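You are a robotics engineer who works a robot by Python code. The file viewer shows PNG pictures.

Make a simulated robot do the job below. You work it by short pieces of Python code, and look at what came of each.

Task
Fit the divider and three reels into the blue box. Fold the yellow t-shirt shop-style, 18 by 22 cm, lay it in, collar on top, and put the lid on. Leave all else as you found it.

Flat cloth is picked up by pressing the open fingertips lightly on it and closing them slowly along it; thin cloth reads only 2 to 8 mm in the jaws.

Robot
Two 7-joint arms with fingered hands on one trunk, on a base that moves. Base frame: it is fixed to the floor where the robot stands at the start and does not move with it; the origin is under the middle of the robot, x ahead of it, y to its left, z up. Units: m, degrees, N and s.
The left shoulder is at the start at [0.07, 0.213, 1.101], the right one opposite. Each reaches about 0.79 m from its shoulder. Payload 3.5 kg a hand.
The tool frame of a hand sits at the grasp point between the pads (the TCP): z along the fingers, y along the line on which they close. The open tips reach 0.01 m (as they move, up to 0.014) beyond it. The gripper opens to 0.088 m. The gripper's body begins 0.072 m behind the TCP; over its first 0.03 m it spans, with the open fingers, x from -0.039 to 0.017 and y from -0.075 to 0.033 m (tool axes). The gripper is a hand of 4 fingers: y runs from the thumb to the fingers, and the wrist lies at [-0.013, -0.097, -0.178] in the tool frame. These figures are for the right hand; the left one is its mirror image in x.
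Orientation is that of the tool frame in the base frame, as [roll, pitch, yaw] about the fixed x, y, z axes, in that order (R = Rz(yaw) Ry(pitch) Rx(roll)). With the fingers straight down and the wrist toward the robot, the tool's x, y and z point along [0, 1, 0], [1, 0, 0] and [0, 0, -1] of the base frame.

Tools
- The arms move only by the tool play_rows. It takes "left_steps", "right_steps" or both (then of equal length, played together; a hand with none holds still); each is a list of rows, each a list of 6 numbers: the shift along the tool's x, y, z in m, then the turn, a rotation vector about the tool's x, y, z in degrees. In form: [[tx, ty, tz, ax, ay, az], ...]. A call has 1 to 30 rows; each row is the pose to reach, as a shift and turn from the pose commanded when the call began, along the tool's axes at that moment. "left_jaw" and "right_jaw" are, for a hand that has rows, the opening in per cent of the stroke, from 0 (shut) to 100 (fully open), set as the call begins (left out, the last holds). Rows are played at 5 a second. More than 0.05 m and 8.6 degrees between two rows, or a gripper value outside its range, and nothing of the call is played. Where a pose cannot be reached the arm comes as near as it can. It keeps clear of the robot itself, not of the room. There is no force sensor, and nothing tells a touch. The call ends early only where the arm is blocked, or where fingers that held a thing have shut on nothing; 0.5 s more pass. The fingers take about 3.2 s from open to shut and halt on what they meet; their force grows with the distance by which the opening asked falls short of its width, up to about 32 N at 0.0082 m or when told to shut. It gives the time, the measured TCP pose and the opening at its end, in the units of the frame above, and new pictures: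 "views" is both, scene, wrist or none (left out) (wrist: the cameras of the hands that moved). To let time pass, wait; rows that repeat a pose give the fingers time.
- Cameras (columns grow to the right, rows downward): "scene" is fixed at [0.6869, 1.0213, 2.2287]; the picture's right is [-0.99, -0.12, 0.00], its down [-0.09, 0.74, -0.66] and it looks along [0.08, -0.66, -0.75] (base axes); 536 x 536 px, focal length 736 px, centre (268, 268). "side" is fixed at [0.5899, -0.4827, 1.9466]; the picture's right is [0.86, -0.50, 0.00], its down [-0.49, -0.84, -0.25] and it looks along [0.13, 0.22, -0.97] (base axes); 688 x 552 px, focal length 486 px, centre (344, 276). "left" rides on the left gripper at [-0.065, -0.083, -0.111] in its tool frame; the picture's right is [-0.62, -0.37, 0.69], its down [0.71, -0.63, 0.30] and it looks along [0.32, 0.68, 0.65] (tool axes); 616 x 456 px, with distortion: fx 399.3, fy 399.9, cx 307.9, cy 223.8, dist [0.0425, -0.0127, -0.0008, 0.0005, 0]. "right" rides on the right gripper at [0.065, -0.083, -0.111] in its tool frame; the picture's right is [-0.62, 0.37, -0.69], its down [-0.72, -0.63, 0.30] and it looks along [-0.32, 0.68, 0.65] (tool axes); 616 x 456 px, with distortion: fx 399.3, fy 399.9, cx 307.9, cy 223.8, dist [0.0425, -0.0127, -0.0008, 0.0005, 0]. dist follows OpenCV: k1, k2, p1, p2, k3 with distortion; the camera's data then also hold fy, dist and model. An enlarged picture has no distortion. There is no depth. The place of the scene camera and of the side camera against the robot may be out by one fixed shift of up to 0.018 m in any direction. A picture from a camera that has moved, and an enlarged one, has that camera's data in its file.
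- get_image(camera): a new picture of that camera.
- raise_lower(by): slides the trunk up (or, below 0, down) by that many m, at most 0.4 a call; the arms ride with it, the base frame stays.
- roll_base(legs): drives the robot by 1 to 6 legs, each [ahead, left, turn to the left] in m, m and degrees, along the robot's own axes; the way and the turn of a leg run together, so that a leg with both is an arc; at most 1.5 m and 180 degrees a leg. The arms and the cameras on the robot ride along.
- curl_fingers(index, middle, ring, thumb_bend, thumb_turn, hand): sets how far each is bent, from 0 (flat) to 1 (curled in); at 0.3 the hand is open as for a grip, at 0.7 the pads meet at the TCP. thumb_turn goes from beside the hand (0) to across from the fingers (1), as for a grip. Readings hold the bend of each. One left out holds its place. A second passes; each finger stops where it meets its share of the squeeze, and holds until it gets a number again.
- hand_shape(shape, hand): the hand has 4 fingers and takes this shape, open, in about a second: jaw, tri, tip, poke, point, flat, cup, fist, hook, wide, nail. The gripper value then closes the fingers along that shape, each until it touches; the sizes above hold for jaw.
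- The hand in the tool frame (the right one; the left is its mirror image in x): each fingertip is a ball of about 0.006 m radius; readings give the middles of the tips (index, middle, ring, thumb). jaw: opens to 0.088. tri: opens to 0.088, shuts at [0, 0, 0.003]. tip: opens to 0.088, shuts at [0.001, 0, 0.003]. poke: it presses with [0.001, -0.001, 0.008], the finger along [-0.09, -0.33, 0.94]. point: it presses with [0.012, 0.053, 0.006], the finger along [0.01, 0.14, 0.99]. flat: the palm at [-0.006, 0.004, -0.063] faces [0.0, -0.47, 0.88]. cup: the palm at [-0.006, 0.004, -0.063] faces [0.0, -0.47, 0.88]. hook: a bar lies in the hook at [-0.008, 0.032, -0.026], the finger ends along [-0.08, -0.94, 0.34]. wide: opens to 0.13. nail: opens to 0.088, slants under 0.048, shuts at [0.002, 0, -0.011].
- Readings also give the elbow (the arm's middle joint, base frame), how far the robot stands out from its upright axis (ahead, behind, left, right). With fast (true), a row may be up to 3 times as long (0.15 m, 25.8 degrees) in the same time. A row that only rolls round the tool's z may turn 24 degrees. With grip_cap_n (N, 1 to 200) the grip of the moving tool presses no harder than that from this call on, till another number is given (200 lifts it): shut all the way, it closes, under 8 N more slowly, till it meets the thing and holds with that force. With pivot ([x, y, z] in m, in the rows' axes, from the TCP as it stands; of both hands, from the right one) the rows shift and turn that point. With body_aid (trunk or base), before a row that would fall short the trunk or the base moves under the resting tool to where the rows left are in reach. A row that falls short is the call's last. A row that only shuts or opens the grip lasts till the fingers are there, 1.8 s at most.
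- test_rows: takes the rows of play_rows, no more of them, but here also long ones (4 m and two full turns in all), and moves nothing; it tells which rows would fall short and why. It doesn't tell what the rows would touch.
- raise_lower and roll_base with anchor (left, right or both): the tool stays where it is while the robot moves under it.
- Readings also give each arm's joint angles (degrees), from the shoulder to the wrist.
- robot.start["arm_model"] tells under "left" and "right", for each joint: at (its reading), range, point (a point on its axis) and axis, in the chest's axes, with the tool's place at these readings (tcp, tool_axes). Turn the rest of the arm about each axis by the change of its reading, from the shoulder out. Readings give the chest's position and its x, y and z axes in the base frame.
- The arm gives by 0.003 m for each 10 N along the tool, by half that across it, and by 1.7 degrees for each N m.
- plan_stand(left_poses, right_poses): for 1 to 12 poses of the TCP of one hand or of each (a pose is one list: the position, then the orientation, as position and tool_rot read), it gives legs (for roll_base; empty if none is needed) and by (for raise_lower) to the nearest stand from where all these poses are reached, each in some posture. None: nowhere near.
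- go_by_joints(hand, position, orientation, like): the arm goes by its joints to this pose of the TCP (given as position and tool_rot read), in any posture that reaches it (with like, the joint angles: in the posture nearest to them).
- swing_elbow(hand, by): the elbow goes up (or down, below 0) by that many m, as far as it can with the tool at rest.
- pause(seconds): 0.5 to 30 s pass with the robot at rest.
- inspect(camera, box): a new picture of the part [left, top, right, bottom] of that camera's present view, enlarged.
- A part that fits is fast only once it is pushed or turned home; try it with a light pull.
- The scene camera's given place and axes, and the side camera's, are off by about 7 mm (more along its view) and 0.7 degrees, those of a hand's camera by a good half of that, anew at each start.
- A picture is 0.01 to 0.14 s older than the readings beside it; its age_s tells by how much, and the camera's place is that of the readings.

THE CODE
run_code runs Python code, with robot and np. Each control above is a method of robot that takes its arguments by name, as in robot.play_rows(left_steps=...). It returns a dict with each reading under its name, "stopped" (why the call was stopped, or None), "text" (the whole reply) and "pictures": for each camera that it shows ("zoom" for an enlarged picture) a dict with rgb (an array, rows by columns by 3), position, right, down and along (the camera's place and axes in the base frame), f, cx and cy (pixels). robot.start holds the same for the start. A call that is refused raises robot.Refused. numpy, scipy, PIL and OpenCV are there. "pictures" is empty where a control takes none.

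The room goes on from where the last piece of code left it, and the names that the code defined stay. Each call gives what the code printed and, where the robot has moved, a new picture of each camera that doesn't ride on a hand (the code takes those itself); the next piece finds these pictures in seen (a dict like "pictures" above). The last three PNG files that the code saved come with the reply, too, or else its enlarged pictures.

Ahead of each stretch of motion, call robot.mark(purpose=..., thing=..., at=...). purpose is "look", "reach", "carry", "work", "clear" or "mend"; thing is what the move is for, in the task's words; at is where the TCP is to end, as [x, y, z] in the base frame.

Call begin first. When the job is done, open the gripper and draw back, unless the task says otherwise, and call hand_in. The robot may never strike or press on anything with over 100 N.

Request:
begin()

```text
The code runs in /workdir/runs/start0.
clock: 0.0
left_position: [0.4543, -0.0162, 1.0586]
left_tool_rot: [-179.5, 0.0, 89.9]
left_gripper_width: 0.0876
left_shape: jaw
left_bend: [0.3, 0.3, 0.3, 0.3, 0.97]
left_fingertips: [[-0.0051, 0.0485, 0.0015], [0.0085, 0.0494, 0.0035], [0.023, 0.0505, -0.0003], [0.0001, -0.0503, 0.0011]]
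left_joint angles: [156.3, 0.1, 56.8, 107.8, 50.1, -19.0, 15.6]
left_elbow: [0.2029, 0.189, 1.3652]
right_position: [0.3417, -0.4334, 1.0561]
right_tool_rot: [-179.7, -0.1, 90.2]
right_gripper_width: 0.0876
right_shape: jaw
right_bend: [0.3, 0.3, 0.3, 0.3, 0.97]
right_fingertips: [[0.005, 0.0487, 0.0018], [-0.0094, 0.0506, 0.0034], [-0.0225, 0.0499, -0.0004], [0.0004, -0.0495, 0.0014]]
right_joint angles: [157.6, -2.3, -80.2, 123.3, -65.7, -21.0, -33.1]
right_elbow: [0.1871, -0.2292, 1.3731]
trunk travel left (down, up): [-0.664, 0.176]
robot x, y, heading: [0.0039, 0.0027, 0.1]
stands out: [0.52, 0.26, 0.28, 0.5]
chest position: [0.0024, -0.0014, 1.1006]
chest axes: [[1.0, 0.0, -0.0022], [0.0, 1.0, 0.0012], [0.0022, -0.0012, 1.0]]
at 0 s; pictures: scene, side
```

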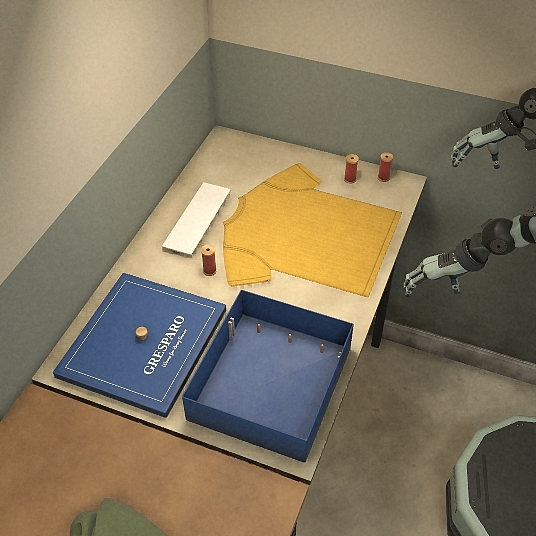

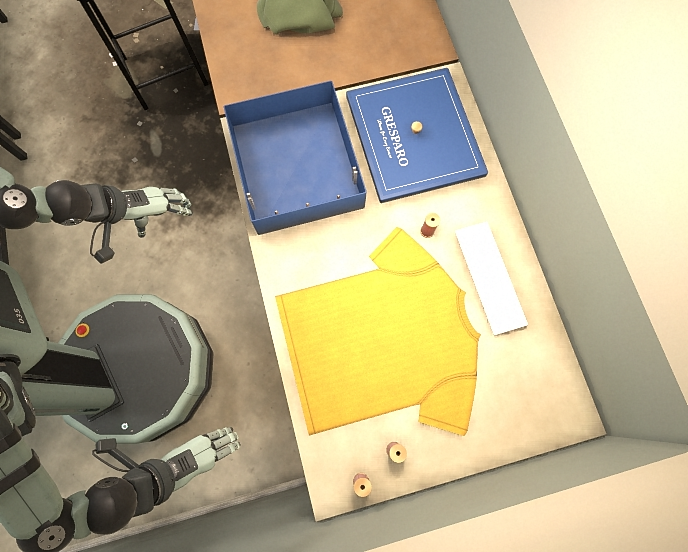

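```python
import json
from PIL import Image
print({k:v for k,v in robot.start.items() if k not in('pictures','text')})
for c,p in robot.start['pictures'].items():
    print(c,{k:v for k,v in p.items() if k!='rgb'})
r=robot.inspect(camera='side',box=[210,70,380,240])
r=robot.inspect(camera='scene',box=[175,280,365,470])
r=robot.inspect(camera='scene',box=[150,170,260,280])
```

```text
{'stopped': None, 'clock': 0.0, 'left_position': [0.4543, -0.0162, 1.0586], 'left_tool_rot': [-179.5, 0.0, 89.9], 'left_gripper_width': 0.0876, 'left_shape': 'jaw', 'left_bend': [0.3, 0.3, 0.3, 0.3, 0.97], 'left_fingertips': [[-0.0051, 0.0485, 0.0015], [0.0085, 0.0494, 0.0035], [0.023, 0.0505, -0.0003], [0.0001, -0.0503, 0.0011]], 'left_joint angles': [156.3, 0.1, 56.8, 107.8, 50.1, -19.0, 15.6], 'left_elbow': [0.2029, 0.189, 1.3652], 'right_position': [0.3417, -0.4334, 1.0561], 'right_tool_rot': [-179.7, -0.1, 90.2], 'right_gripper_width': 0.0876, 'right_shape': 'jaw', 'right_bend': [0.3, 0.3, 0.3, 0.3, 0.97], 'right_fingertips': [[0.005, 0.0487, 0.0018], [-0.0094, 0.0506, 0.0034], [-0.0225, 0.0499, -0.0004], [0.0004, -0.0495, 0.0014]], 'right_joint angles': [157.6, -2.3, -80.2, 123.3, -65.7, -21.0, -33.1], 'right_elbow': [0.1871, -0.2292, 1.3731], 'trunk travel left (down, up)': [-0.664, 0.176], 'robot x, y, heading': [0.0039, 0.0027, 0.1], 'stands out': [0.52, 0.26, 0.28, 0.5], 'chest position': [0.0024, -0.0014, 1.1006], 'chest axes': [[1.0, 0.0, -0.0022], [0.0, 1.0, 0.0012], [0.0022, -0.0012, 1.0]], 'arm_model': {'left': {'at': [156.27, 0.06, 56.81, 107.75, 50.15, -19.01, 15.61], 'range': [[-66.0, 170.0], [-23.0, 147.0], [-147.0, 147.0], [2.0, 144.0], [-84.0, 84.0], [-115.0, 115.0], [-172.0, 172.0]], 'point': [[0.0676, 0.1467, 0.0001], [0.0676, 0.2142, 0.0], [0.103, 0.2144, 0.0812], [0.2002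, 0.1907, 0.2642], [0.2946, 0.0065, 0.1797], [0.3536, -0.0001, 0.1385], [0.3865, -0.0003, 0.0944]], 'axis': [[0.0, -1.0, 0.0012], [-0.9163, 0.0005, 0.4004], [-0.4004, -0.0021, -0.9163], [0.7666, 0.547, -0.3363], [0.5344, -0.2532, 0.8064], [-0.218, -0.9631, -0.1579], [-0.5981, 0.0039, 0.8014]], 'slides': [False, False, False, False, False, False, False], 'tcp': [0.4496, -0.0135, -0.0397], 'tool_axes': [[0.0024, 1.0, -0.0031], [1.0, -0.0024, -0.0047], [-0.0047, -0.0031, -1.0]]}, 'right': {'at': [157.61, -2.31, -80.15, 123.34, -65.66, -21.01, -33.06], 'range': [[-66.0, 170.0], [-23.0, 147.0], [-147.0, 147.0], [2.0, 144.0], [-84.0, 84.0], [-115.0, 115.0], [-172.0, 172.0]], 'point': [[0.0676, -0.1441, 0.0005], [0.0676, -0.2115, 0.0006], [0.1011, -0.2079, 0.0824], [0.1843, -0.2278, 0.2726], [0.1822, -0.4297, 0.177], [0.2402, -0.4437, 0.1361], [0.2733, -0.4436, 0.0922]], 'axis': [[0.0, -1.0, 0.0012], [0.9254, -0.0005, -0.3789], [0.3786, 0.0415, 0.9246], [0.9092, 0.1704, -0.3799], [-0.4116, 0.5064, -0.7577], [-0.4323, -0.8404, -0.3269], [0.6014, 0.0014, -0.7989]], 'slides': [False, False, False, False, False, False, False], 'tcp': [0.337, -0.4309, -0.0418], 'tool_axes': [[-0.0042, 1.0, -0.0014], [1.0, 0.0042, -0.0005], [-0.0005, -0.0014, -1.0]]}}}
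scene {'position': array([0.6869, 1.0213, 2.2287]), 'right': array([-0.9926, -0.1217,  0.    ]), 'down': array([-0.091 ,  0.7419, -0.6643]), 'along': array([ 0.0808, -0.6593, -0.7475]), 'f': 736.3, 'cx': 268.0, 'cy': 268.0, 'age_s': 0.057}
right {'position': array([ 0.2582, -0.3674,  1.1678]), 'right': array([ 0.3744, -0.6189,  0.6904]), 'down': array([-0.6284, -0.7169, -0.3018]), 'along': array([ 0.6818, -0.321 , -0.6574]), 'f': 399.3, 'cx': 307.9, 'cy': 223.8, 'fy': 399.9, 'dist': array([ 0.0425, -0.0127, -0.0008,  0.0005,  0.    ]), 'model': 'radial', 'age_s': 0.044}
left {'position': array([ 0.3707, -0.0811,  1.1703]), 'right': array([-0.3759, -0.62  , -0.6887]), 'down': array([-0.6314,  0.7153, -0.2993]), 'along': array([ 0.6782,  0.3224, -0.6604]), 'f': 399.3, 'cx': 307.9, 'cy': 223.8, 'fy': 399.9, 'dist': array([ 0.0425, -0.0127, -0.0008,  0.0005,  0.    ]), 'model': 'radial', 'age_s': 0.03}
side {'position': array([ 0.5899, -0.4827,  1.9466]), 'right': array([ 0.8636, -0.5041,  0.    ]), 'down': array([-0.4878, -0.8356, -0.2527]), 'along': array([ 0.1274,  0.2182, -0.9676]), 'f': 485.9, 'cx': 344.0, 'cy': 276.0, 'age_s': 0.055}
at 0 s; pictures: 002_zoom.png, 003_zoom.png, 004_zoom.png
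```

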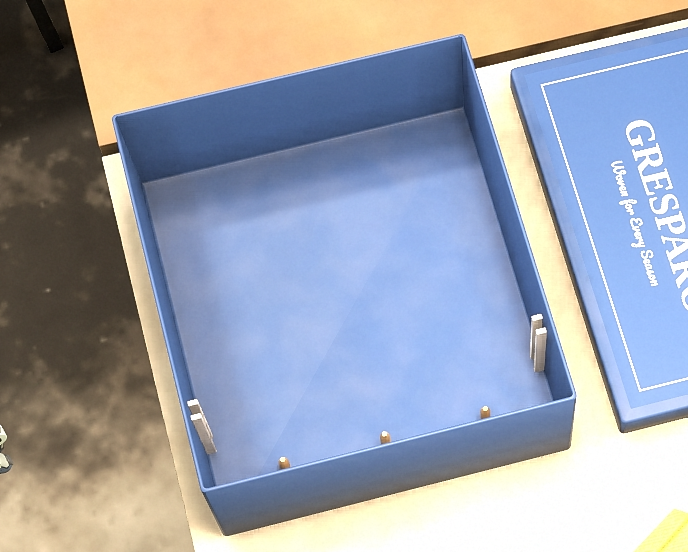

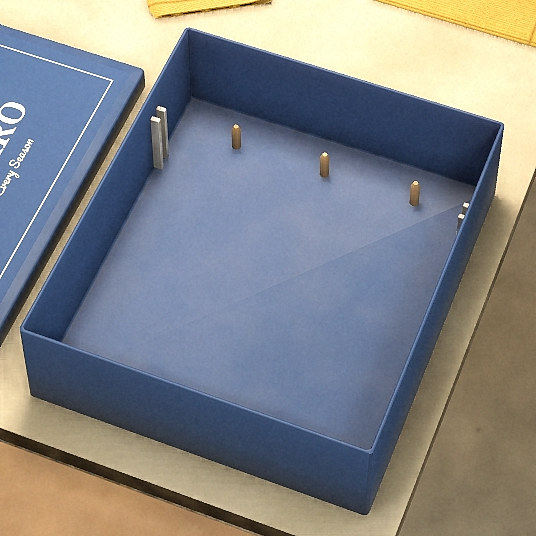

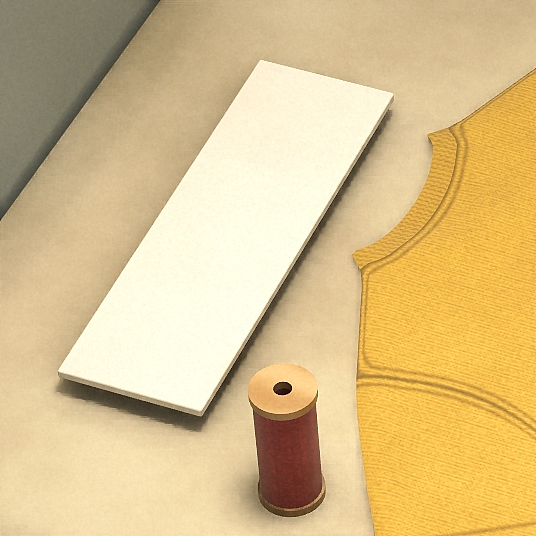

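```python
Z={}
def zoom(name,cam,box):
    r=robot.inspect(camera=cam,box=box)
    p=r['pictures']['zoom']; Z[name]=p
    Image.fromarray(p['rgb']).save(f'{name}.png')
    return p
zoom('div_side','side',[410,200,560,350])
zoom('shirt_side','side',[260,210,500,450])
p=zoom('shirt_scene','scene',[205,140,415,320])
print({k:v for k,v in p.items() if k!='rgb'},p['rgb'].shape)
```

```text
{'position': array([0.6869, 1.0213, 2.2287]), 'right': array([-0.9926, -0.1217,  0.    ]), 'down': array([-0.091 ,  0.7419, -0.6643]), 'along': array([ 0.0808, -0.6593, -0.7475]), 'f': 1879.4, 'cx': 160.8, 'cy': 365.0, 'age_s': 0.057} (536, 536, 3)
at 0 s; pictures: div_side.png, shirt_side.png, shirt_scene.png
```

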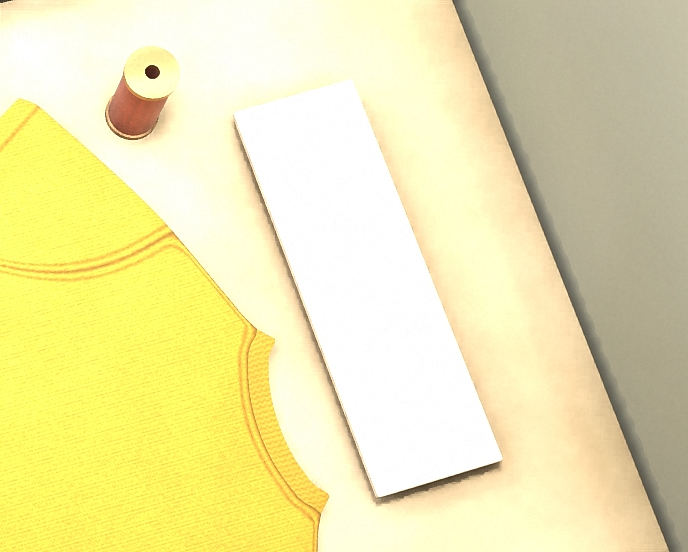

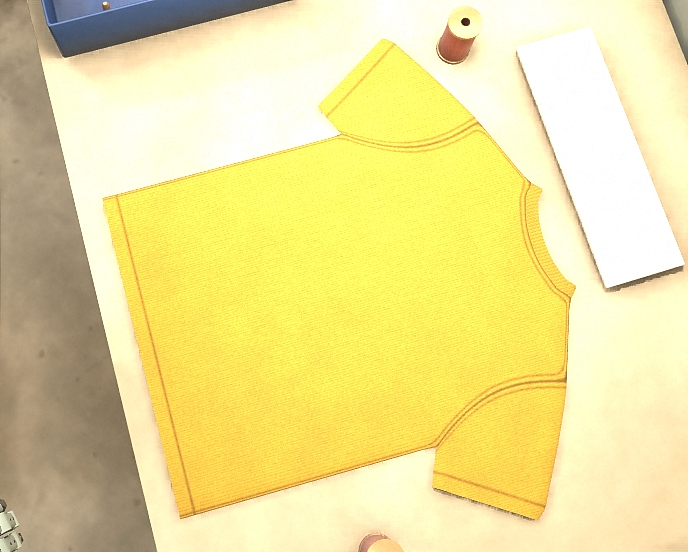

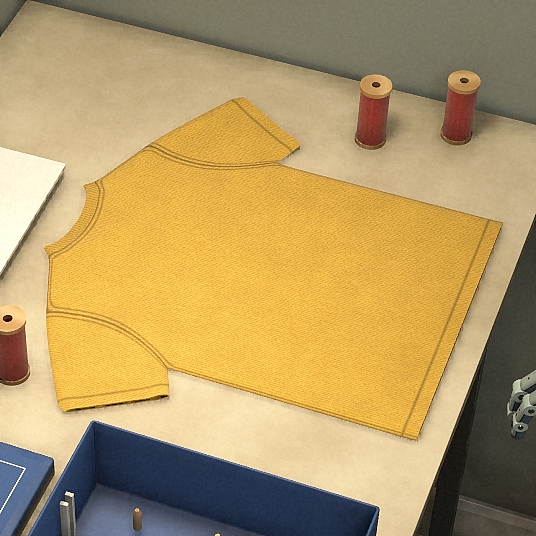

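```python
import cv2
from scipy.spatial.transform import Rotation as Rot
np.set_printoptions(precision=4,suppress=True,linewidth=160)
def ray(p,u,v):
    if 'dist' in p and p.get('dist') is not None:
        K=np.array([[p['f'],0,p['cx']],[0,p.get('fy',p['f']),p['cy']],[0,0,1.]])
        x,y=cv2.undistortPoints(np.array([[[u,v]]],float),K,np.array(p['dist'],float))[0,0]
    else:
        x=(u-p['cx'])/p['f']; y=(v-p['cy'])/p['f']
    d=np.array(p['along'])+x*np.array(p['right'])+y*np.array(p['down'])
    return np.array(p['position'],float),d/np.linalg.norm(d)
def onz(p,u,v,z):
    o,d=ray(p,u,v); return o+d*(z-o[2])/d[2]
def tri(*obs):
    A=np.zeros((3,3));b=np.zeros(3);R=[]
    for p,u,v in obs:
        o,d=ray(p,u,v);M=np.eye(3)-np.outer(d,d);A+=M;b+=M@o;R.append((o,M))
    x=np.linalg.solve(A,b)
    return x,[round(float(np.linalg.norm(M@(x-o))),4) for o,M in R]
def proj(p,X):
    X=np.array(X,float)-np.array(p['position'])
    x,y,z=X@np.array(p['right']),X@np.array(p['down']),X@np.array(p['along'])
    x/=z;y/=z
    if 'dist' in p and p.get('dist') is not None:
        k1,k2,p1,p2,k3=p['dist'];r2=x*x+y*y;s=1+k1*r2+k2*r2*r2+k3*r2**3
        x,y=x*s+2*p1*x*y+p2*(r2+2*x*x), y*s+p1*(r2+2*y*y)+2*p2*x*y
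    return np.array([p['cx']+p['f']*x,p['cy']+p.get('fy',p['f'])*y])
A=Z['shirt_side'];B=Z['shirt_scene']
for n,a,b in [('hemL',(103,198),(417,439)),('hemR',(180,518),(503,222)),('pitL',(341,134),(167,367)),('pitR',(435,447),(280,164)),
  ('slvL out',(386,39),(62,412)),('slvL in',(318,107),(170,397)),('slvR out',(540,519),(245,97)),('slvR in',(433,489),(300,147)),
  ('colL',(543,189),(44,248)),('colR',(576,289),(83,185)),('reel1top',(465,21),(8,318)),('divc',(606,288),(65,163))]:
    print(n,*tri((A,*a),(B,*b)))
zoom('reels_side','side',[330,420,440,520])
zoom('reels_scene','scene',[330,130,410,210])
zoom('lid_side','side',[335,55,505,215])
```

```text
hemL [ 0.5755 -0.1813  0.7898] [0.0033, 0.0033]
hemR [ 0.4898 -0.5038  0.7885] [0.0048, 0.0048]
pitL [ 0.8315 -0.2476  0.7866] [0.0046, 0.0046]
pitR [ 0.7427 -0.5741  0.7821] [0.0032, 0.0032]
slvL out [ 0.9309 -0.1785  0.7822] [0.0034, 0.0034]
slvL in [ 0.8249 -0.2088  0.7857] [0.0035, 0.0035]
slvR out [ 0.7941 -0.6846  0.783 ] [0.002, 0.002]
slvR in [ 0.7208 -0.6076  0.7802] [0.0047, 0.0047]
colL [ 0.9866 -0.4075  0.7814] [0.0039, 0.0039]
colR [ 0.9586 -0.5141  0.7789] [0.0051, 0.0051]
reel1top [ 0.9887 -0.2243  0.8641] [0.0039, 0.0039]
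divc [ 0.9806 -0.5284  0.7967] [0.0053, 0.0053]
at 0 s; pictures: reels_side.png, reels_scene.png, lid_side.png
```

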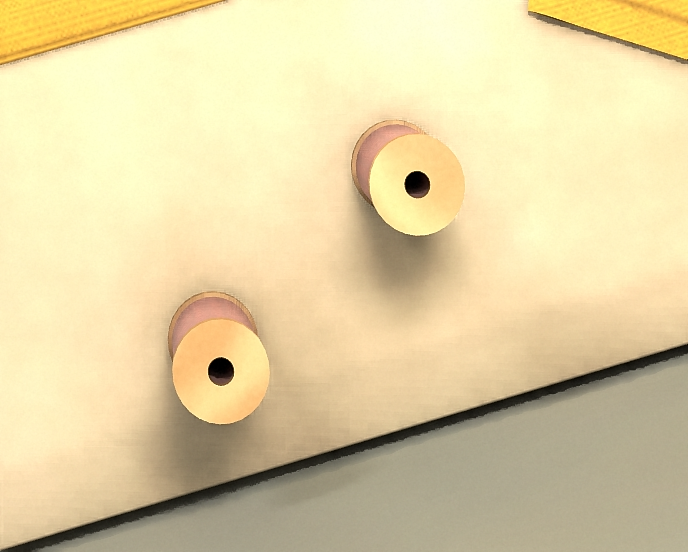

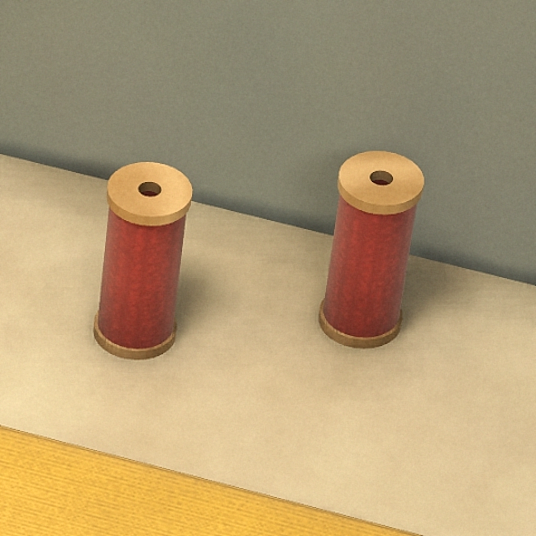

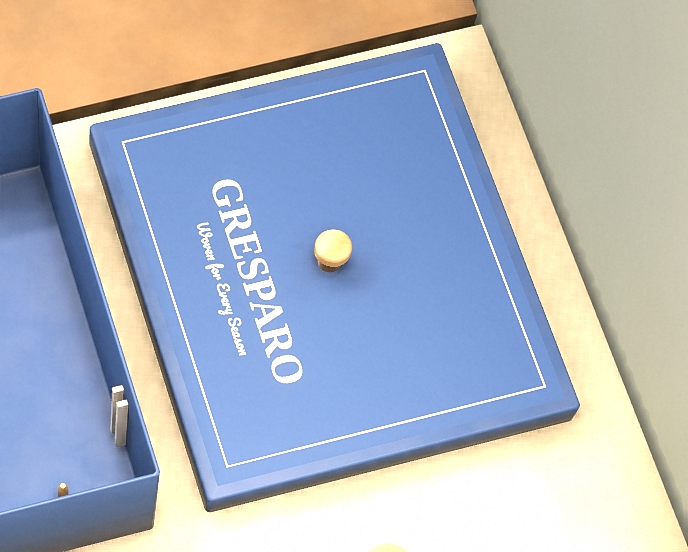

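```python
def img(name,cam):
    r=robot.get_image(camera=cam); p=r['pictures'][cam]; Z[name]=p
    Image.fromarray(p['rgb']).save(f'{name}.png'); return p
img('L0','left');img('R0','right')
zoom('lid_scene','scene',[45,255,235,425])
```

```text
at 0 s; pictures: L0.png, R0.png, lid_scene.png
```

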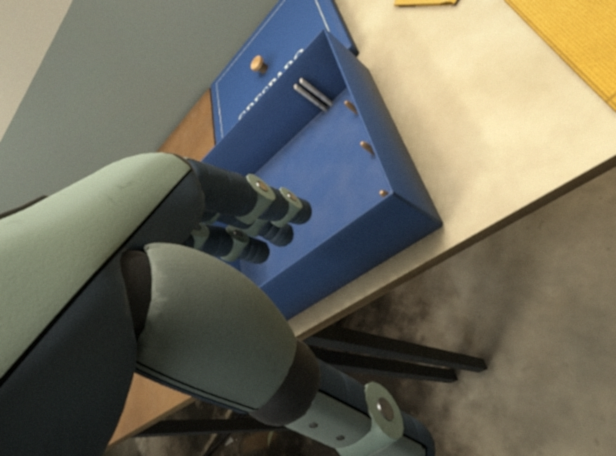

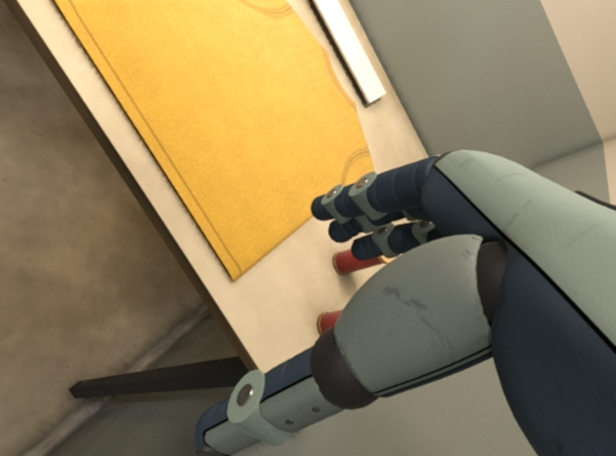

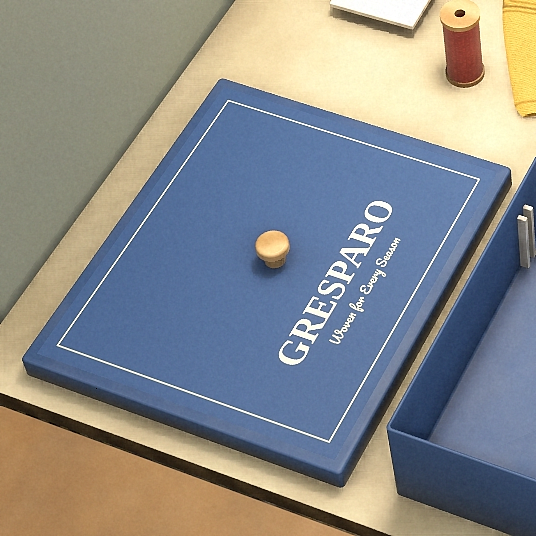

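```python
zoom('div_R','right',[290,0,430,110])
zoom('slot_L','left',[270,50,410,160])
zoom('slot_scene','scene',[215,305,275,355])
```

```text
at 0 s; pictures: div_R.png, slot_L.png, slot_scene.png
```

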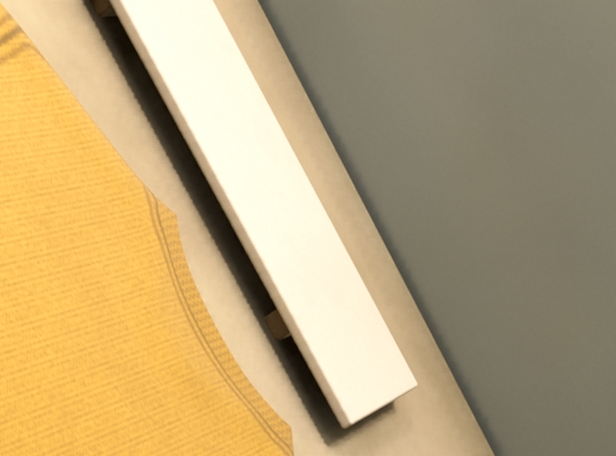

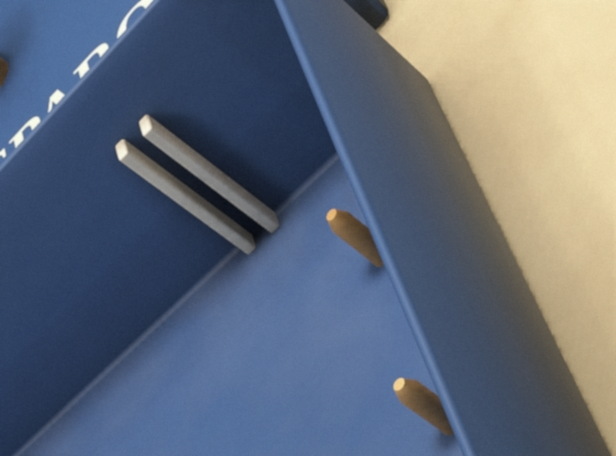

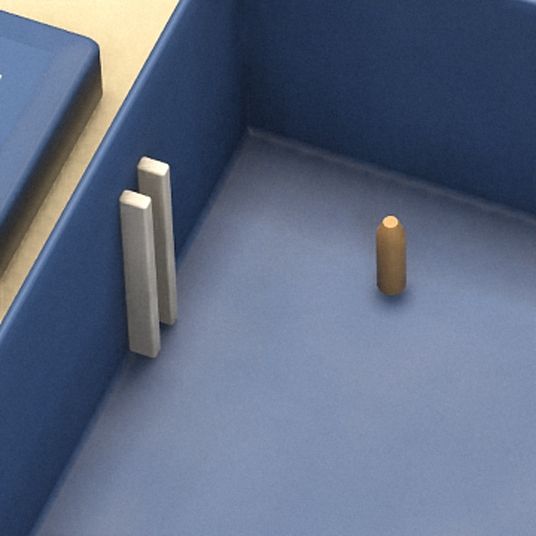

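```python
zoom('bx_side_r','side',[270,140,385,232])
zoom('bx_side_l','side',[215,155,330,247])
zoom('bx_scene_r','scene',[275,300,365,390])
```

```text
at 0 s; pictures: bx_side_r.png, bx_side_l.png, bx_scene_r.png
```

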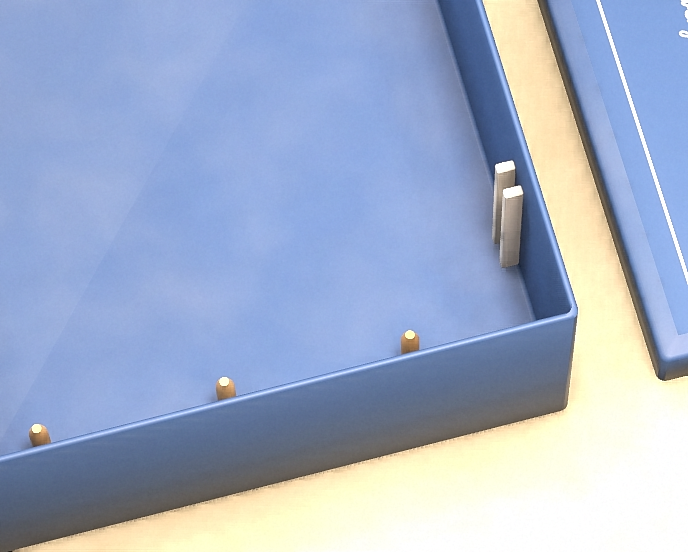

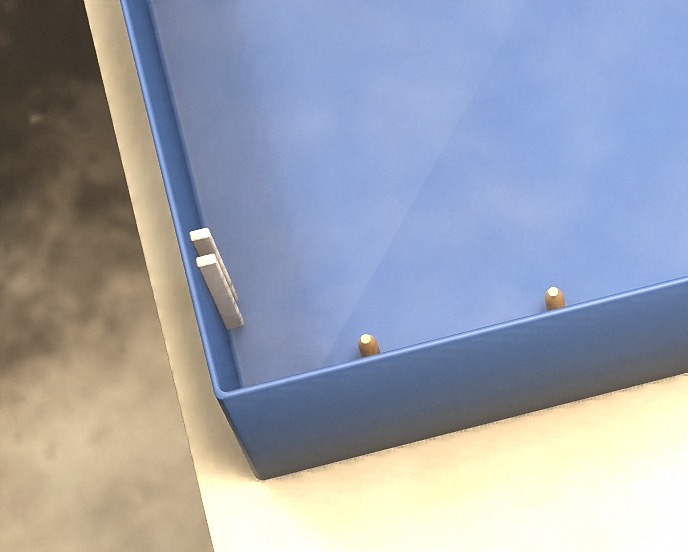

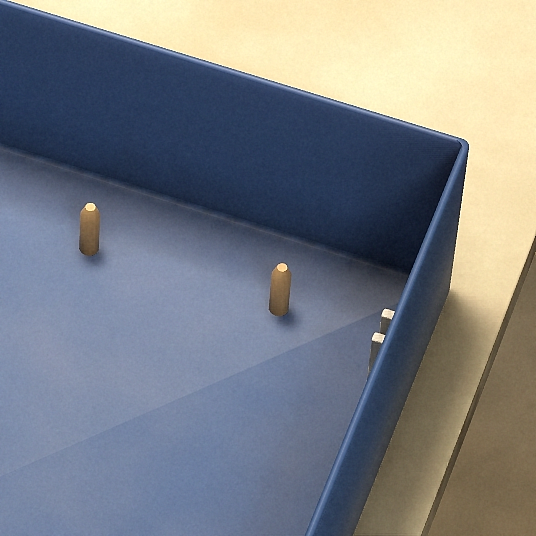

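```python
def tipsW(rd,h):
    R=Rot.from_euler('xyz',rd[h+'_tool_rot'],degrees=True).as_matrix()
    return np.array(rd[h+'_position'])+np.array(rd[h+'_fingertips'])@R.T
from PIL import ImageDraw
def mark(name,pts,out=None,r=3,col=(255,0,0)):
    p=Z[name];im=Image.fromarray(p['rgb']).copy();d=ImageDraw.Draw(im)
    for X in pts:
        u,v=proj(p,X);d.ellipse([u-r,v-r,u+r,v+r],outline=col)
    im.save((out or name)+'.png')
T=np.vstack([tipsW(robot.start,'left'),tipsW(robot.start,'right')])
zoom('hl_side','side',[110,165,225,257]);mark('hl_side',T)
zoom('hr_side','side',[150,400,265,492]);mark('hr_side',T)
zoom('hl_scene','scene',[390,230,480,320]);mark('hl_scene',T)
```

```text
at 0 s; pictures: hl_side.png, hr_side.png, hl_scene.png
```

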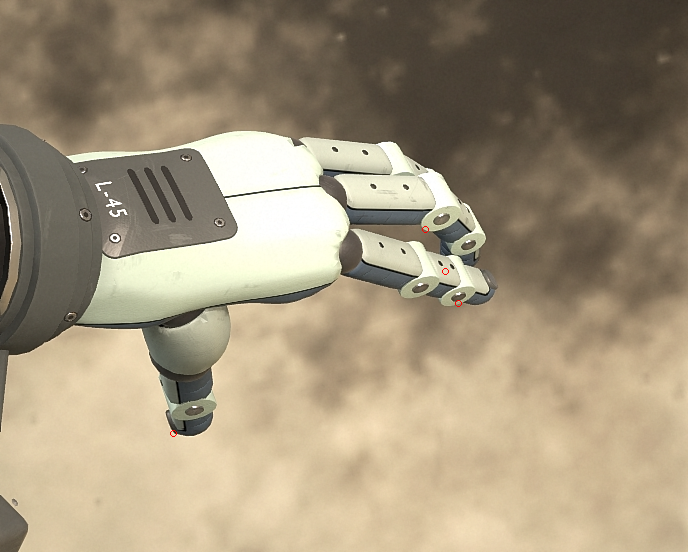

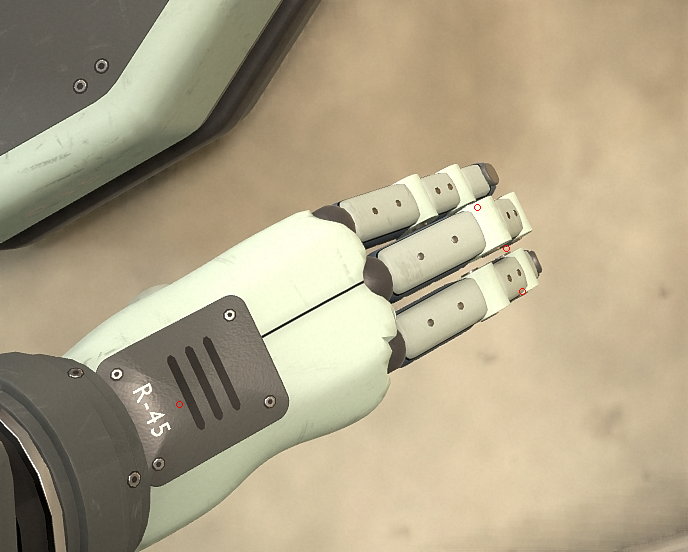

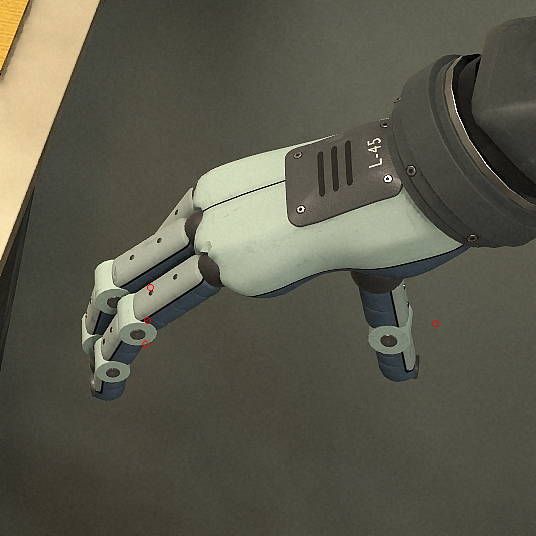

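```python
zoom('hr_scene','scene',[435,105,525,195]);mark('hr_scene',T)
zoom('L0a','left',[240,130,460,290]);mark('L0a',T)
zoom('R0a','right',[200,150,420,310]);mark('R0a',T)
```

```text
at 0 s; pictures: hr_scene.png, L0a.png, R0a.png
```

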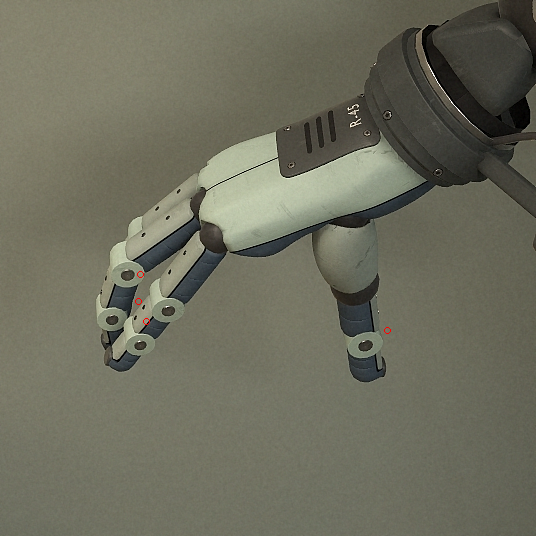

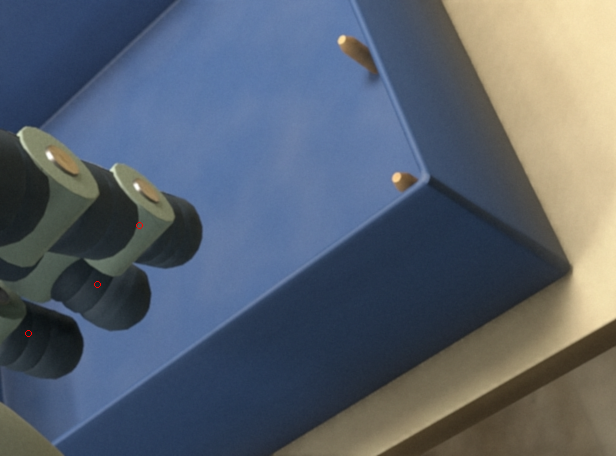

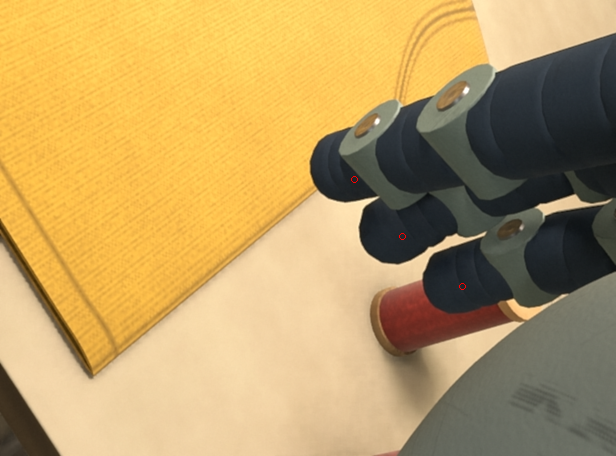

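```python
zoom('div_scene','scene',[150,170,260,280])
zoom('L0b','left',[380,0,616,175])
zoom('L0c','left',[200,0,380,133])
```

```text
at 0 s; pictures: div_scene.png, L0b.png, L0c.png
```

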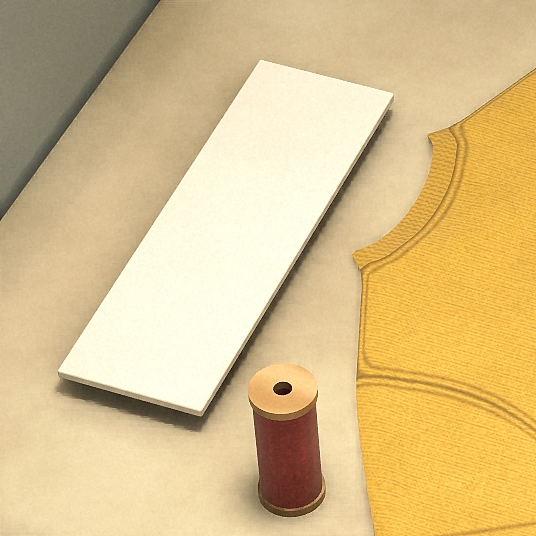

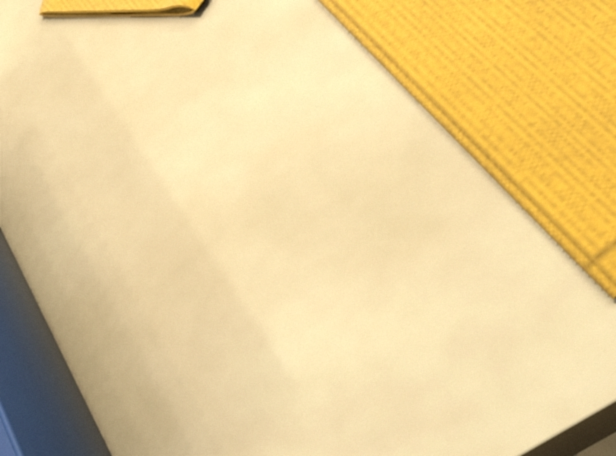

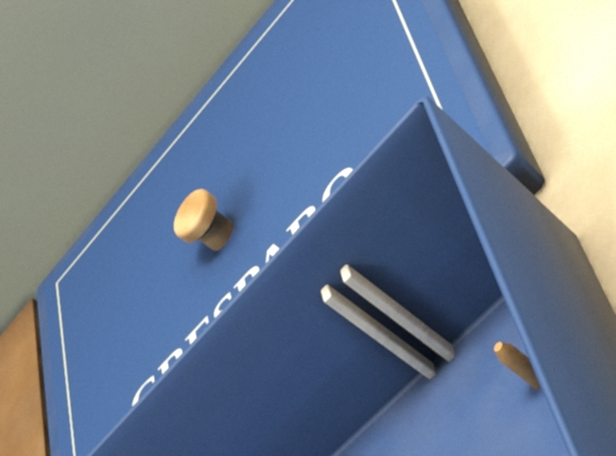

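```python
from scipy.optimize import least_squares
CAM={}  # picture -> (camera, pose id)
for n in Z:
    CAM[n]=('side',None) if 'side' in n else ('scene',None) if 'scene' in n else None
for n in ['L0','slot_L','L0a','L0b','L0c']: CAM[n]=('left','L0')
for n in ['R0','div_R','R0a']: CAM[n]=('right','R0')
def poseof(rd,h): return np.array(rd[h+'_position']),Rot.from_euler('xyz',rd[h+'_tool_rot'],degrees=True).as_matrix()
POSE={'L0':poseof(robot.start,'left'),'R0':poseof(robot.start,'right')}
OBS=[]
def ob(pt,*a):
    for n,u,v,*s in a: OBS.append((pt,n,u,v,s[0] if s else 1.5))
ob('P1',('bx_side_r',410,335),('slot_scene',391,221),('slot_L',332,214),('L0c',498,347))
ob('P2',('bx_side_r',224,382),('bx_side_l',553,292),('bx_scene_r',90,207),('slot_L',399,385),('L0a',342,41))
ob('P3',('bx_side_r',37,429),('bx_side_l',366,339),('bx_scene_r',282,267),('L0a',397,178))
ob('Ra',('bx_side_r',513,191),('slot_scene',154,164),('slot_L',145,124),('L0c',345,273))
ob('Rb',('bx_side_r',505,165),('slot_scene',136,198),('slot_L',121,149),('L0c',326,293))
ob('Rc',('bx_side_l',206,260),('bx_scene_r',388,314));ob('Rd',('bx_side_l',200,234),('bx_scene_r',378,337))
ob('knob',('lid_side',333,245),('lid_scene',272,243),('L0c',190,213,3))
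ob('l1',('lid_side',123,142),('lid_scene',330,442));ob('l2',('lid_side',426,70),('lid_scene',57,345),('L0c',57,283))
ob('l3',('lid_side',545,386),('lid_scene',228,100));ob('l4',('lid_side',226,466),('lid_scene',479,180))
ob('r1',('div_side',152,72),('lid_scene',459,13),('div_scene',283,388))
ob('r2',('reels_side',417,184),('reels_scene',149,189));ob('r3',('reels_side',221,371),('reels_scene',381,178))
ob('d1',('div_side',236,116,2),('div_scene',203,412,2));ob('d2',('div_side',351,81,2),('div_scene',58,374,2))
ob('d3',('div_side',502,460,2),('div_scene',261,60,2),('div_R',417,384,2));ob('d4',('div_side',379,496,2),('div_scene',394,94,2),('div_R',350,424,2))
ob('b1',('bx_side_r',575,311,2),('L0c',423,101,2),('lid_side',158,472,2))
ob('b2',('bx_side_l',220,394,2),('bx_scene_r',465,143,2),('L0a',427,177,2))
ob('b2low',('bx_side_l',258,479,3),('L0a',571,270,3))
ob('b3',('lid_side',39,90,2),('lid_scene',389,428,2))
ob('hemR',('shirt_side',180,518),('shirt_scene',503,222),('R0a',91,374,3))
ob('hemL',('shirt_side',103,198),('shirt_scene',417,438))
ob('colL',('div_side',275,339,2),('div_scene',352,254,2),('div_R',177,215,3))
ob('colR',('div_side',329,496,2),('div_scene',428,135,2),('div_R',292,426,3))
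ob('slvLo',('shirt_side',386,39),('shirt_scene',62,410),('L0b',41,14,3))
ob('slvRo',('shirt_side',540,519),('shirt_scene',245,97))
ob('slvLi',('shirt_side',318,107),('shirt_scene',170,396));ob('slvRi',('shirt_side',433,489),('shirt_scene',300,147))
ob('pitL',('shirt_side',341,134),('shirt_scene',167,367));ob('pitR',('shirt_side',435,447),('shirt_scene',280,164))
# screws on the hands
ob('sL1',('hl_side',186,157),('hl_scene',301,209));ob('sL2',('hl_side',219,222),('hl_scene',297,155));ob('sL3',('hl_side',115,238),('hl_scene',385,124))
ob('sR1',('hr_side',230,314),('hr_scene',291,165));ob('sR2',('hr_side',270,401),('hr_scene',287,128));ob('sR3',('hr_side',117,374),('hr_scene',367,132))
# fingertips: (pose, tool point, picture,u,v,sigma)
TOOLOBS=[]
tR=np.array([[0.005,0.049,0.002],[-0.009,0.05,0.003],[-0.023,0.05,0],[0,-0.05,0.001]]);tL=tR*[-1,1,1]
for i,(u,v) in enumerate([(167,231),(116,295),(48,344)]): TOOLOBS.append(('L0',tL[i],'L0a',u,v,5))
for i,(u,v) in enumerate([(345,167),(394,229),(459,277)]): TOOLOBS.append(('R0',tR[i],'R0a',u,v,5))
TOOLOBS+=[('L0',tL[3],'hl_side',193,418,5),('L0',tL[0],'hl_side',476,287,5),('L0',tL[3],'hl_scene',399,365,5),('L0',tL[2],'hl_scene',108,384,5),
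 ('R0',tR[3],'hr_scene',366,366,5),('R0',tR[0],'hr_scene',122,357,5),('R0',tR[0],'hr_side',477,183,6),('R0',tR[2],'hr_side',520,267,6)]
LEVEL=[(['P1','P2','P3'],.0004),(['Ra','Rb','Rc','Rd'],.0004),(['l1','l2','l3','l4'],.0004),(['r1','r2','r3'],.0004),(['d1','d2','d3','d4'],.0006),(['b1','b2','b3'],.0006),(['hemR','hemL','colL','colR','slvLo','slvRo','slvLi','slvRi','pitL','pitR'],.002)]
def corr(n,C,PE):
    p=dict(Z[n]);cam,pid=CAM[n];c=C[cam]
    M=np.array([p['right'],p['down'],p['along']]).T
    pos=np.array(p['position'],float)
    if pid is None:
        pos=pos+c[:3]+C['shift'][:3];M=Rot.from_rotvec(c[3:]).as_matrix()@M
    else:
        t,R=POSE[pid];e=PE.get(pid,np.zeros(6))
        pos=pos+R@c[:3];M=Rot.from_rotvec(R@c[3:]).as_matrix()@M
        E=Rot.from_rotvec(e[3:]).as_matrix();pos=t+e[:3]+E@(pos-t);M=E@M
    p['position']=pos;p['right'],p['down'],p['along']=M.T
    return p
def solve(verbose=True):
    global C,PE,PT
    names=sorted({o[0] for o in OBS});cams=['scene','side','left','right','shift'];pids=sorted(POSE)
    x0=[np.zeros(6*len(cams)+6*len(pids))]
    for n in names: x0.append(tri(*[(Z[o[1]],o[2],o[3]) for o in OBS if o[0]==n])[0])
    x0=np.concatenate(x0)
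    def un(x):
        C={c:x[6*i:6*i+6] for i,c in enumerate(cams)};k=6*len(cams)
        PE={c:x[k+6*i:k+6*i+6] for i,c in enumerate(pids)};k+=6*len(pids)
        return C,PE,{n:x[k+3*i:k+3*i+3] for i,n in enumerate(names)}
    used={o[1] for o in OBS}|{o[2] for o in TOOLOBS}
    def f(x):
        C,PE,P=un(x);r=[];cp={n:corr(n,C,PE) for n in used}
        for pt,n,u,v,s in OBS: r+=list((proj(cp[n],P[pt])-[u,v])/s)
        for pid,q,n,u,v,s in TOOLOBS:
            t,R=POSE[pid];e=PE[pid];r+=list((proj(cp[n],t+e[:3]+Rot.from_rotvec(e[3:]).apply(R@q))-[u,v])/s)
        for c in('scene','side'): r+=list(C[c][:3]/.006)+list(C[c][3:]/np.radians(.5))
        for c in('left','right'): r+=list(C[c][:3]/.003)+list(C[c][3:]/np.radians(.3))
        r+=list(C['shift']/.009)
        for e in PE.values(): r+=list(e[:3]/.0025)+list(e[3:]/np.radians(.3))
        for g,s in LEVEL:
            z=np.array([P[n][2] for n in g]);r+=list((z-z.mean())/s)
        return np.array(r)
    s=least_squares(f,x0,x_scale=0.003,loss='soft_l1',f_scale=2);C,PE,PT=un(s.x)
    r=f(s.x)
    if verbose:
        print('rms',np.sqrt(np.mean(r**2)))
        for i,o in enumerate(OBS+TOOLOBS):
            if np.abs(r[2*i:2*i+2]).max()>2: print('big',o,r[2*i:2*i+2])
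        for c in C: print(c,C[c][:3],np.degrees(C[c][3:]))
        for c in PE: print(c,PE[c][:3],np.degrees(PE[c][3:]))
solve()
for n in PT: print(n,PT[n])
zoom('body_side','side',[0,200,330,470]);CAM['body_side']=('side',None)
```

```text
rms 0.4068375142342942
scene [-0.0023 -0.0017 -0.0003] [-0.1864 -0.0191 -0.031 ]
side [-0.001  -0.0017  0.0019] [ 0.2468 -0.4221  0.1748]
left [0.0024 0.005  0.0002] [-0.3049  0.0656 -0.2438]
right [-0.0013  0.0002  0.0005] [-0.0593 -0.1984  0.2788]
shift [-0.0081 -0.0082  0.0037] [ 0.  0. -0.]
L0 [ 0.0019  0.0005 -0.0005] [ 0.059  -0.2757  0.2858]
R0 [-0.0013  0.0001  0.0002] [-0.2073 -0.0859 -0.2514]
P1 [ 0.8281 -0.0483  0.833 ]
P2 [ 0.7507 -0.0278  0.8329]
P3 [ 0.6733 -0.0077  0.8329]
Ra [ 0.8877 -0.0297  0.8721]
Rb [ 0.8906 -0.0182  0.872 ]
Rc [0.6314 0.0376 0.8721]
Rd [0.6345 0.0487 0.8721]
b1 [ 0.8754 -0.0972  0.8963]
b2 [ 0.6083 -0.028   0.8965]
b2low [ 0.6071 -0.028   0.8027]
b3 [0.9552 0.2074 0.8963]
colL [ 0.9772 -0.412   0.8026]
colR [ 0.9493 -0.5142  0.8032]
d1 [ 1.0351 -0.2698  0.8158]
d2 [ 1.118  -0.2878  0.8158]
d3 [ 1.0543 -0.5515  0.816 ]
d4 [ 0.9719 -0.5316  0.816 ]
hemL [ 0.5699 -0.1892  0.8053]
hemR [ 0.4851 -0.5086  0.8041]
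knob [1.0968 0.0144 0.8466]
l1 [1.0139 0.1821 0.8236]
l2 [1.2533 0.1199 0.8236]
l3 [ 1.1806 -0.1539  0.8236]
l4 [ 0.9417 -0.0906  0.8236]
pitL [ 0.8241 -0.2538  0.8043]
pitR [ 0.7361 -0.5768  0.8033]
r1 [ 0.9801 -0.2312  0.8815]
r2 [ 0.6357 -0.6323  0.8815]
r3 [ 0.5384 -0.6514  0.8815]
sL1 [0.4572 0.0069 1.1558]
sL2 [ 0.4574 -0.0173  1.1561]
sL3 [ 0.432  -0.0177  1.1741]
sR1 [ 0.341  -0.4324  1.1531]
sR2 [ 0.3407 -0.4567  1.1528]
sR3 [ 0.3158 -0.4325  1.1715]
slvLi [ 0.8173 -0.2156  0.8044]
slvLo [ 0.922  -0.1852  0.8033]
slvRi [ 0.7143 -0.6095  0.8027]
slvRo [ 0.7876 -0.6861  0.804 ]
at 0 s; pictures: body_side.png
```

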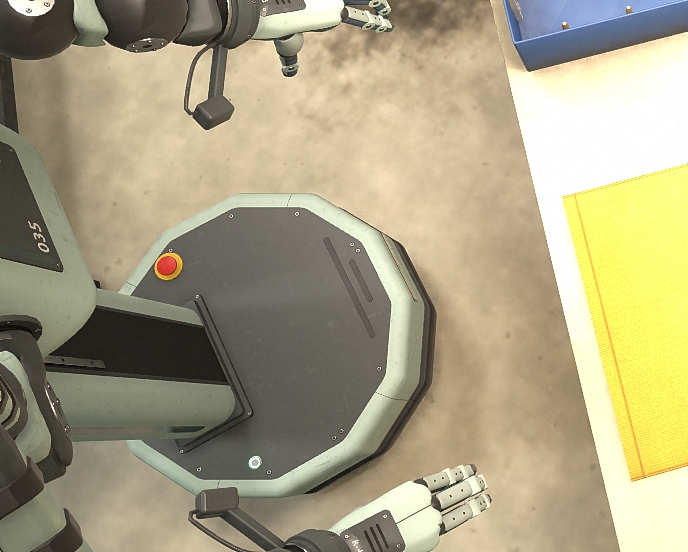

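```python
TH=np.radians(-14.67);RT=Rot.from_euler('z',TH).as_matrix()
def toT(X): return np.array(X)@RT
def toW(X): return np.array(X)@RT.T
def cp(n): return corr(n,C,PE)
for n in PT:
    if n[0]!='s' or n[1]=='l': print(n,toT(PT[n]))
Z['side0']=robot.start['pictures']['side'];CAM['side0']=('side',None)
Z['scene0']=robot.start['pictures']['scene'];CAM['scene0']=('scene',None)
ZT=0.801
for n,u,v in[('side0',316,521),('side0',607,435),('side0',458,62),('side0',219,118),('scene0',427,177),('scene0',216,126),('scene0',32,380),('scene0',311,480)]:
    print('table',n,toT(onz(cp(n),u,v,ZT)))
print('leg foot R',toT(onz(cp('R0'),70,390,0)),'legs L',toT(onz(cp('L0'),487,366,0)),toT(onz(cp('L0'),457,376,0)))
for z in(.25,.3):
  print('base',z,[onz(cp('body_side'),u,v,z) for u,v in[(423,305),(313,195),(300,493),(198,296),(252,414),(181,451)]])
for z in(1.0,1.1,1.2):
  print('chest',z,[onz(cp('body_side'),u,v,z) for u,v in[(97,290),(30,140),(62,270)]])
print('wall base',toT(onz(cp('scene0'),385,345,0)),toT(onz(cp('scene0'),535,385,0)))
zoom('body_scene','scene',[336,300,536,500]);CAM['body_scene']=('scene',None)
```

```text
P1 [0.8133 0.163  0.833 ]
P2 [0.7332 0.1632 0.8329]
P3 [0.6533 0.1631 0.8329]
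Ra [0.8663 0.1961 0.8721]
Rb [0.8662 0.208  0.872 ]
Rc [0.6013 0.1962 0.8721]
Rd [0.6015 0.2078 0.8721]
b1 [0.8715 0.1277 0.8963]
b2 [0.5955 0.127  0.8965]
b2low [0.5944 0.1267 0.8027]
b3 [0.8716 0.4426 0.8963]
colL [ 1.0497 -0.1511  0.8026]
colR [ 1.0486 -0.257   0.8032]
d1 [1.0697 0.0012 0.8158]
d2 [1.1545 0.0048 0.8158]
d3 [ 1.1596 -0.2665  0.816 ]
d4 [ 1.0749 -0.2681  0.816 ]
hemL [ 0.5992 -0.0387  0.8053]
hemR [ 0.5981 -0.3692  0.8041]
knob [1.0574 0.2916 0.8466]
l1 [0.9348 0.433  0.8236]
l2 [1.1821 0.4334 0.8236]
l3 [1.1811 0.1501 0.8236]
l4 [0.9339 0.1508 0.8236]
pitL [ 0.8615 -0.0369  0.8043]
pitR [ 0.8582 -0.3715  0.8033]
r1 [1.0067 0.0245 0.8815]
r2 [ 0.7751 -0.4507  0.8815]
r3 [ 0.6858 -0.4938  0.8815]
slvLi [ 0.8453 -0.0016  0.8044]
slvLo [0.9389 0.0543 0.8033]
slvRi [ 0.8453 -0.4087  0.8027]
slvRo [ 0.9357 -0.4642  0.804 ]
table side0 [ 0.5696 -0.5444  0.801 ]
table side0 [ 1.2478 -0.5483  0.801 ]
table side0 [1.2444 0.4789 0.801 ]
table side0 [0.567  0.4803 0.801 ]
table scene0 [ 0.5686 -0.5449  0.801 ]
table scene0 [ 1.2437 -0.538   0.801 ]
table scene0 [1.2465 0.4801 0.801 ]
table scene0 [0.5697 0.4752 0.801 ]
leg foot R [ 0.604  -0.4892  0.    ] legs L [0.6162 0.4246 0.    ] [0.6194 0.5153 0.    ]
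base 0.25 [array([ 0.2712, -0.0893,  0.25  ]), array([0.1886, 0.1802, 0.25  ]), array([-0.0344, -0.2633,  0.25  ]), array([-0.0538,  0.1165,  0.25  ]), array([-0.0521, -0.1096,  0.25  ]), array([-0.1761, -0.1056,  0.25  ])]
base 0.3 [array([ 0.2803, -0.1012,  0.3   ]), array([0.2001, 0.1604, 0.3   ]), array([-0.0164, -0.27  ,  0.3   ]), array([-0.0352,  0.0986,  0.3   ]), array([-0.0335, -0.1208,  0.3   ]), array([-0.1539, -0.117 ,  0.3   ])]
chest 1.0 [array([ 0.1447, -0.0983,  1.    ]), array([0.1416, 0.0756, 1.    ]), array([ 0.1227, -0.0634,  1.    ])]
chest 1.1 [array([ 0.1905, -0.1397,  1.1   ]), array([0.1877, 0.0159, 1.1   ]), array([ 0.1708, -0.1085,  1.1   ])]
chest 1.2 [array([ 0.2363, -0.1811,  1.2   ]), array([ 0.2338, -0.0438,  1.2   ]), array([ 0.2189, -0.1536,  1.2   ])]
wall base [ 0.5879 -0.5096  0.    ] [ 0.0441 -0.5372  0.    ]
at 0 s; pictures: body_scene.png
```

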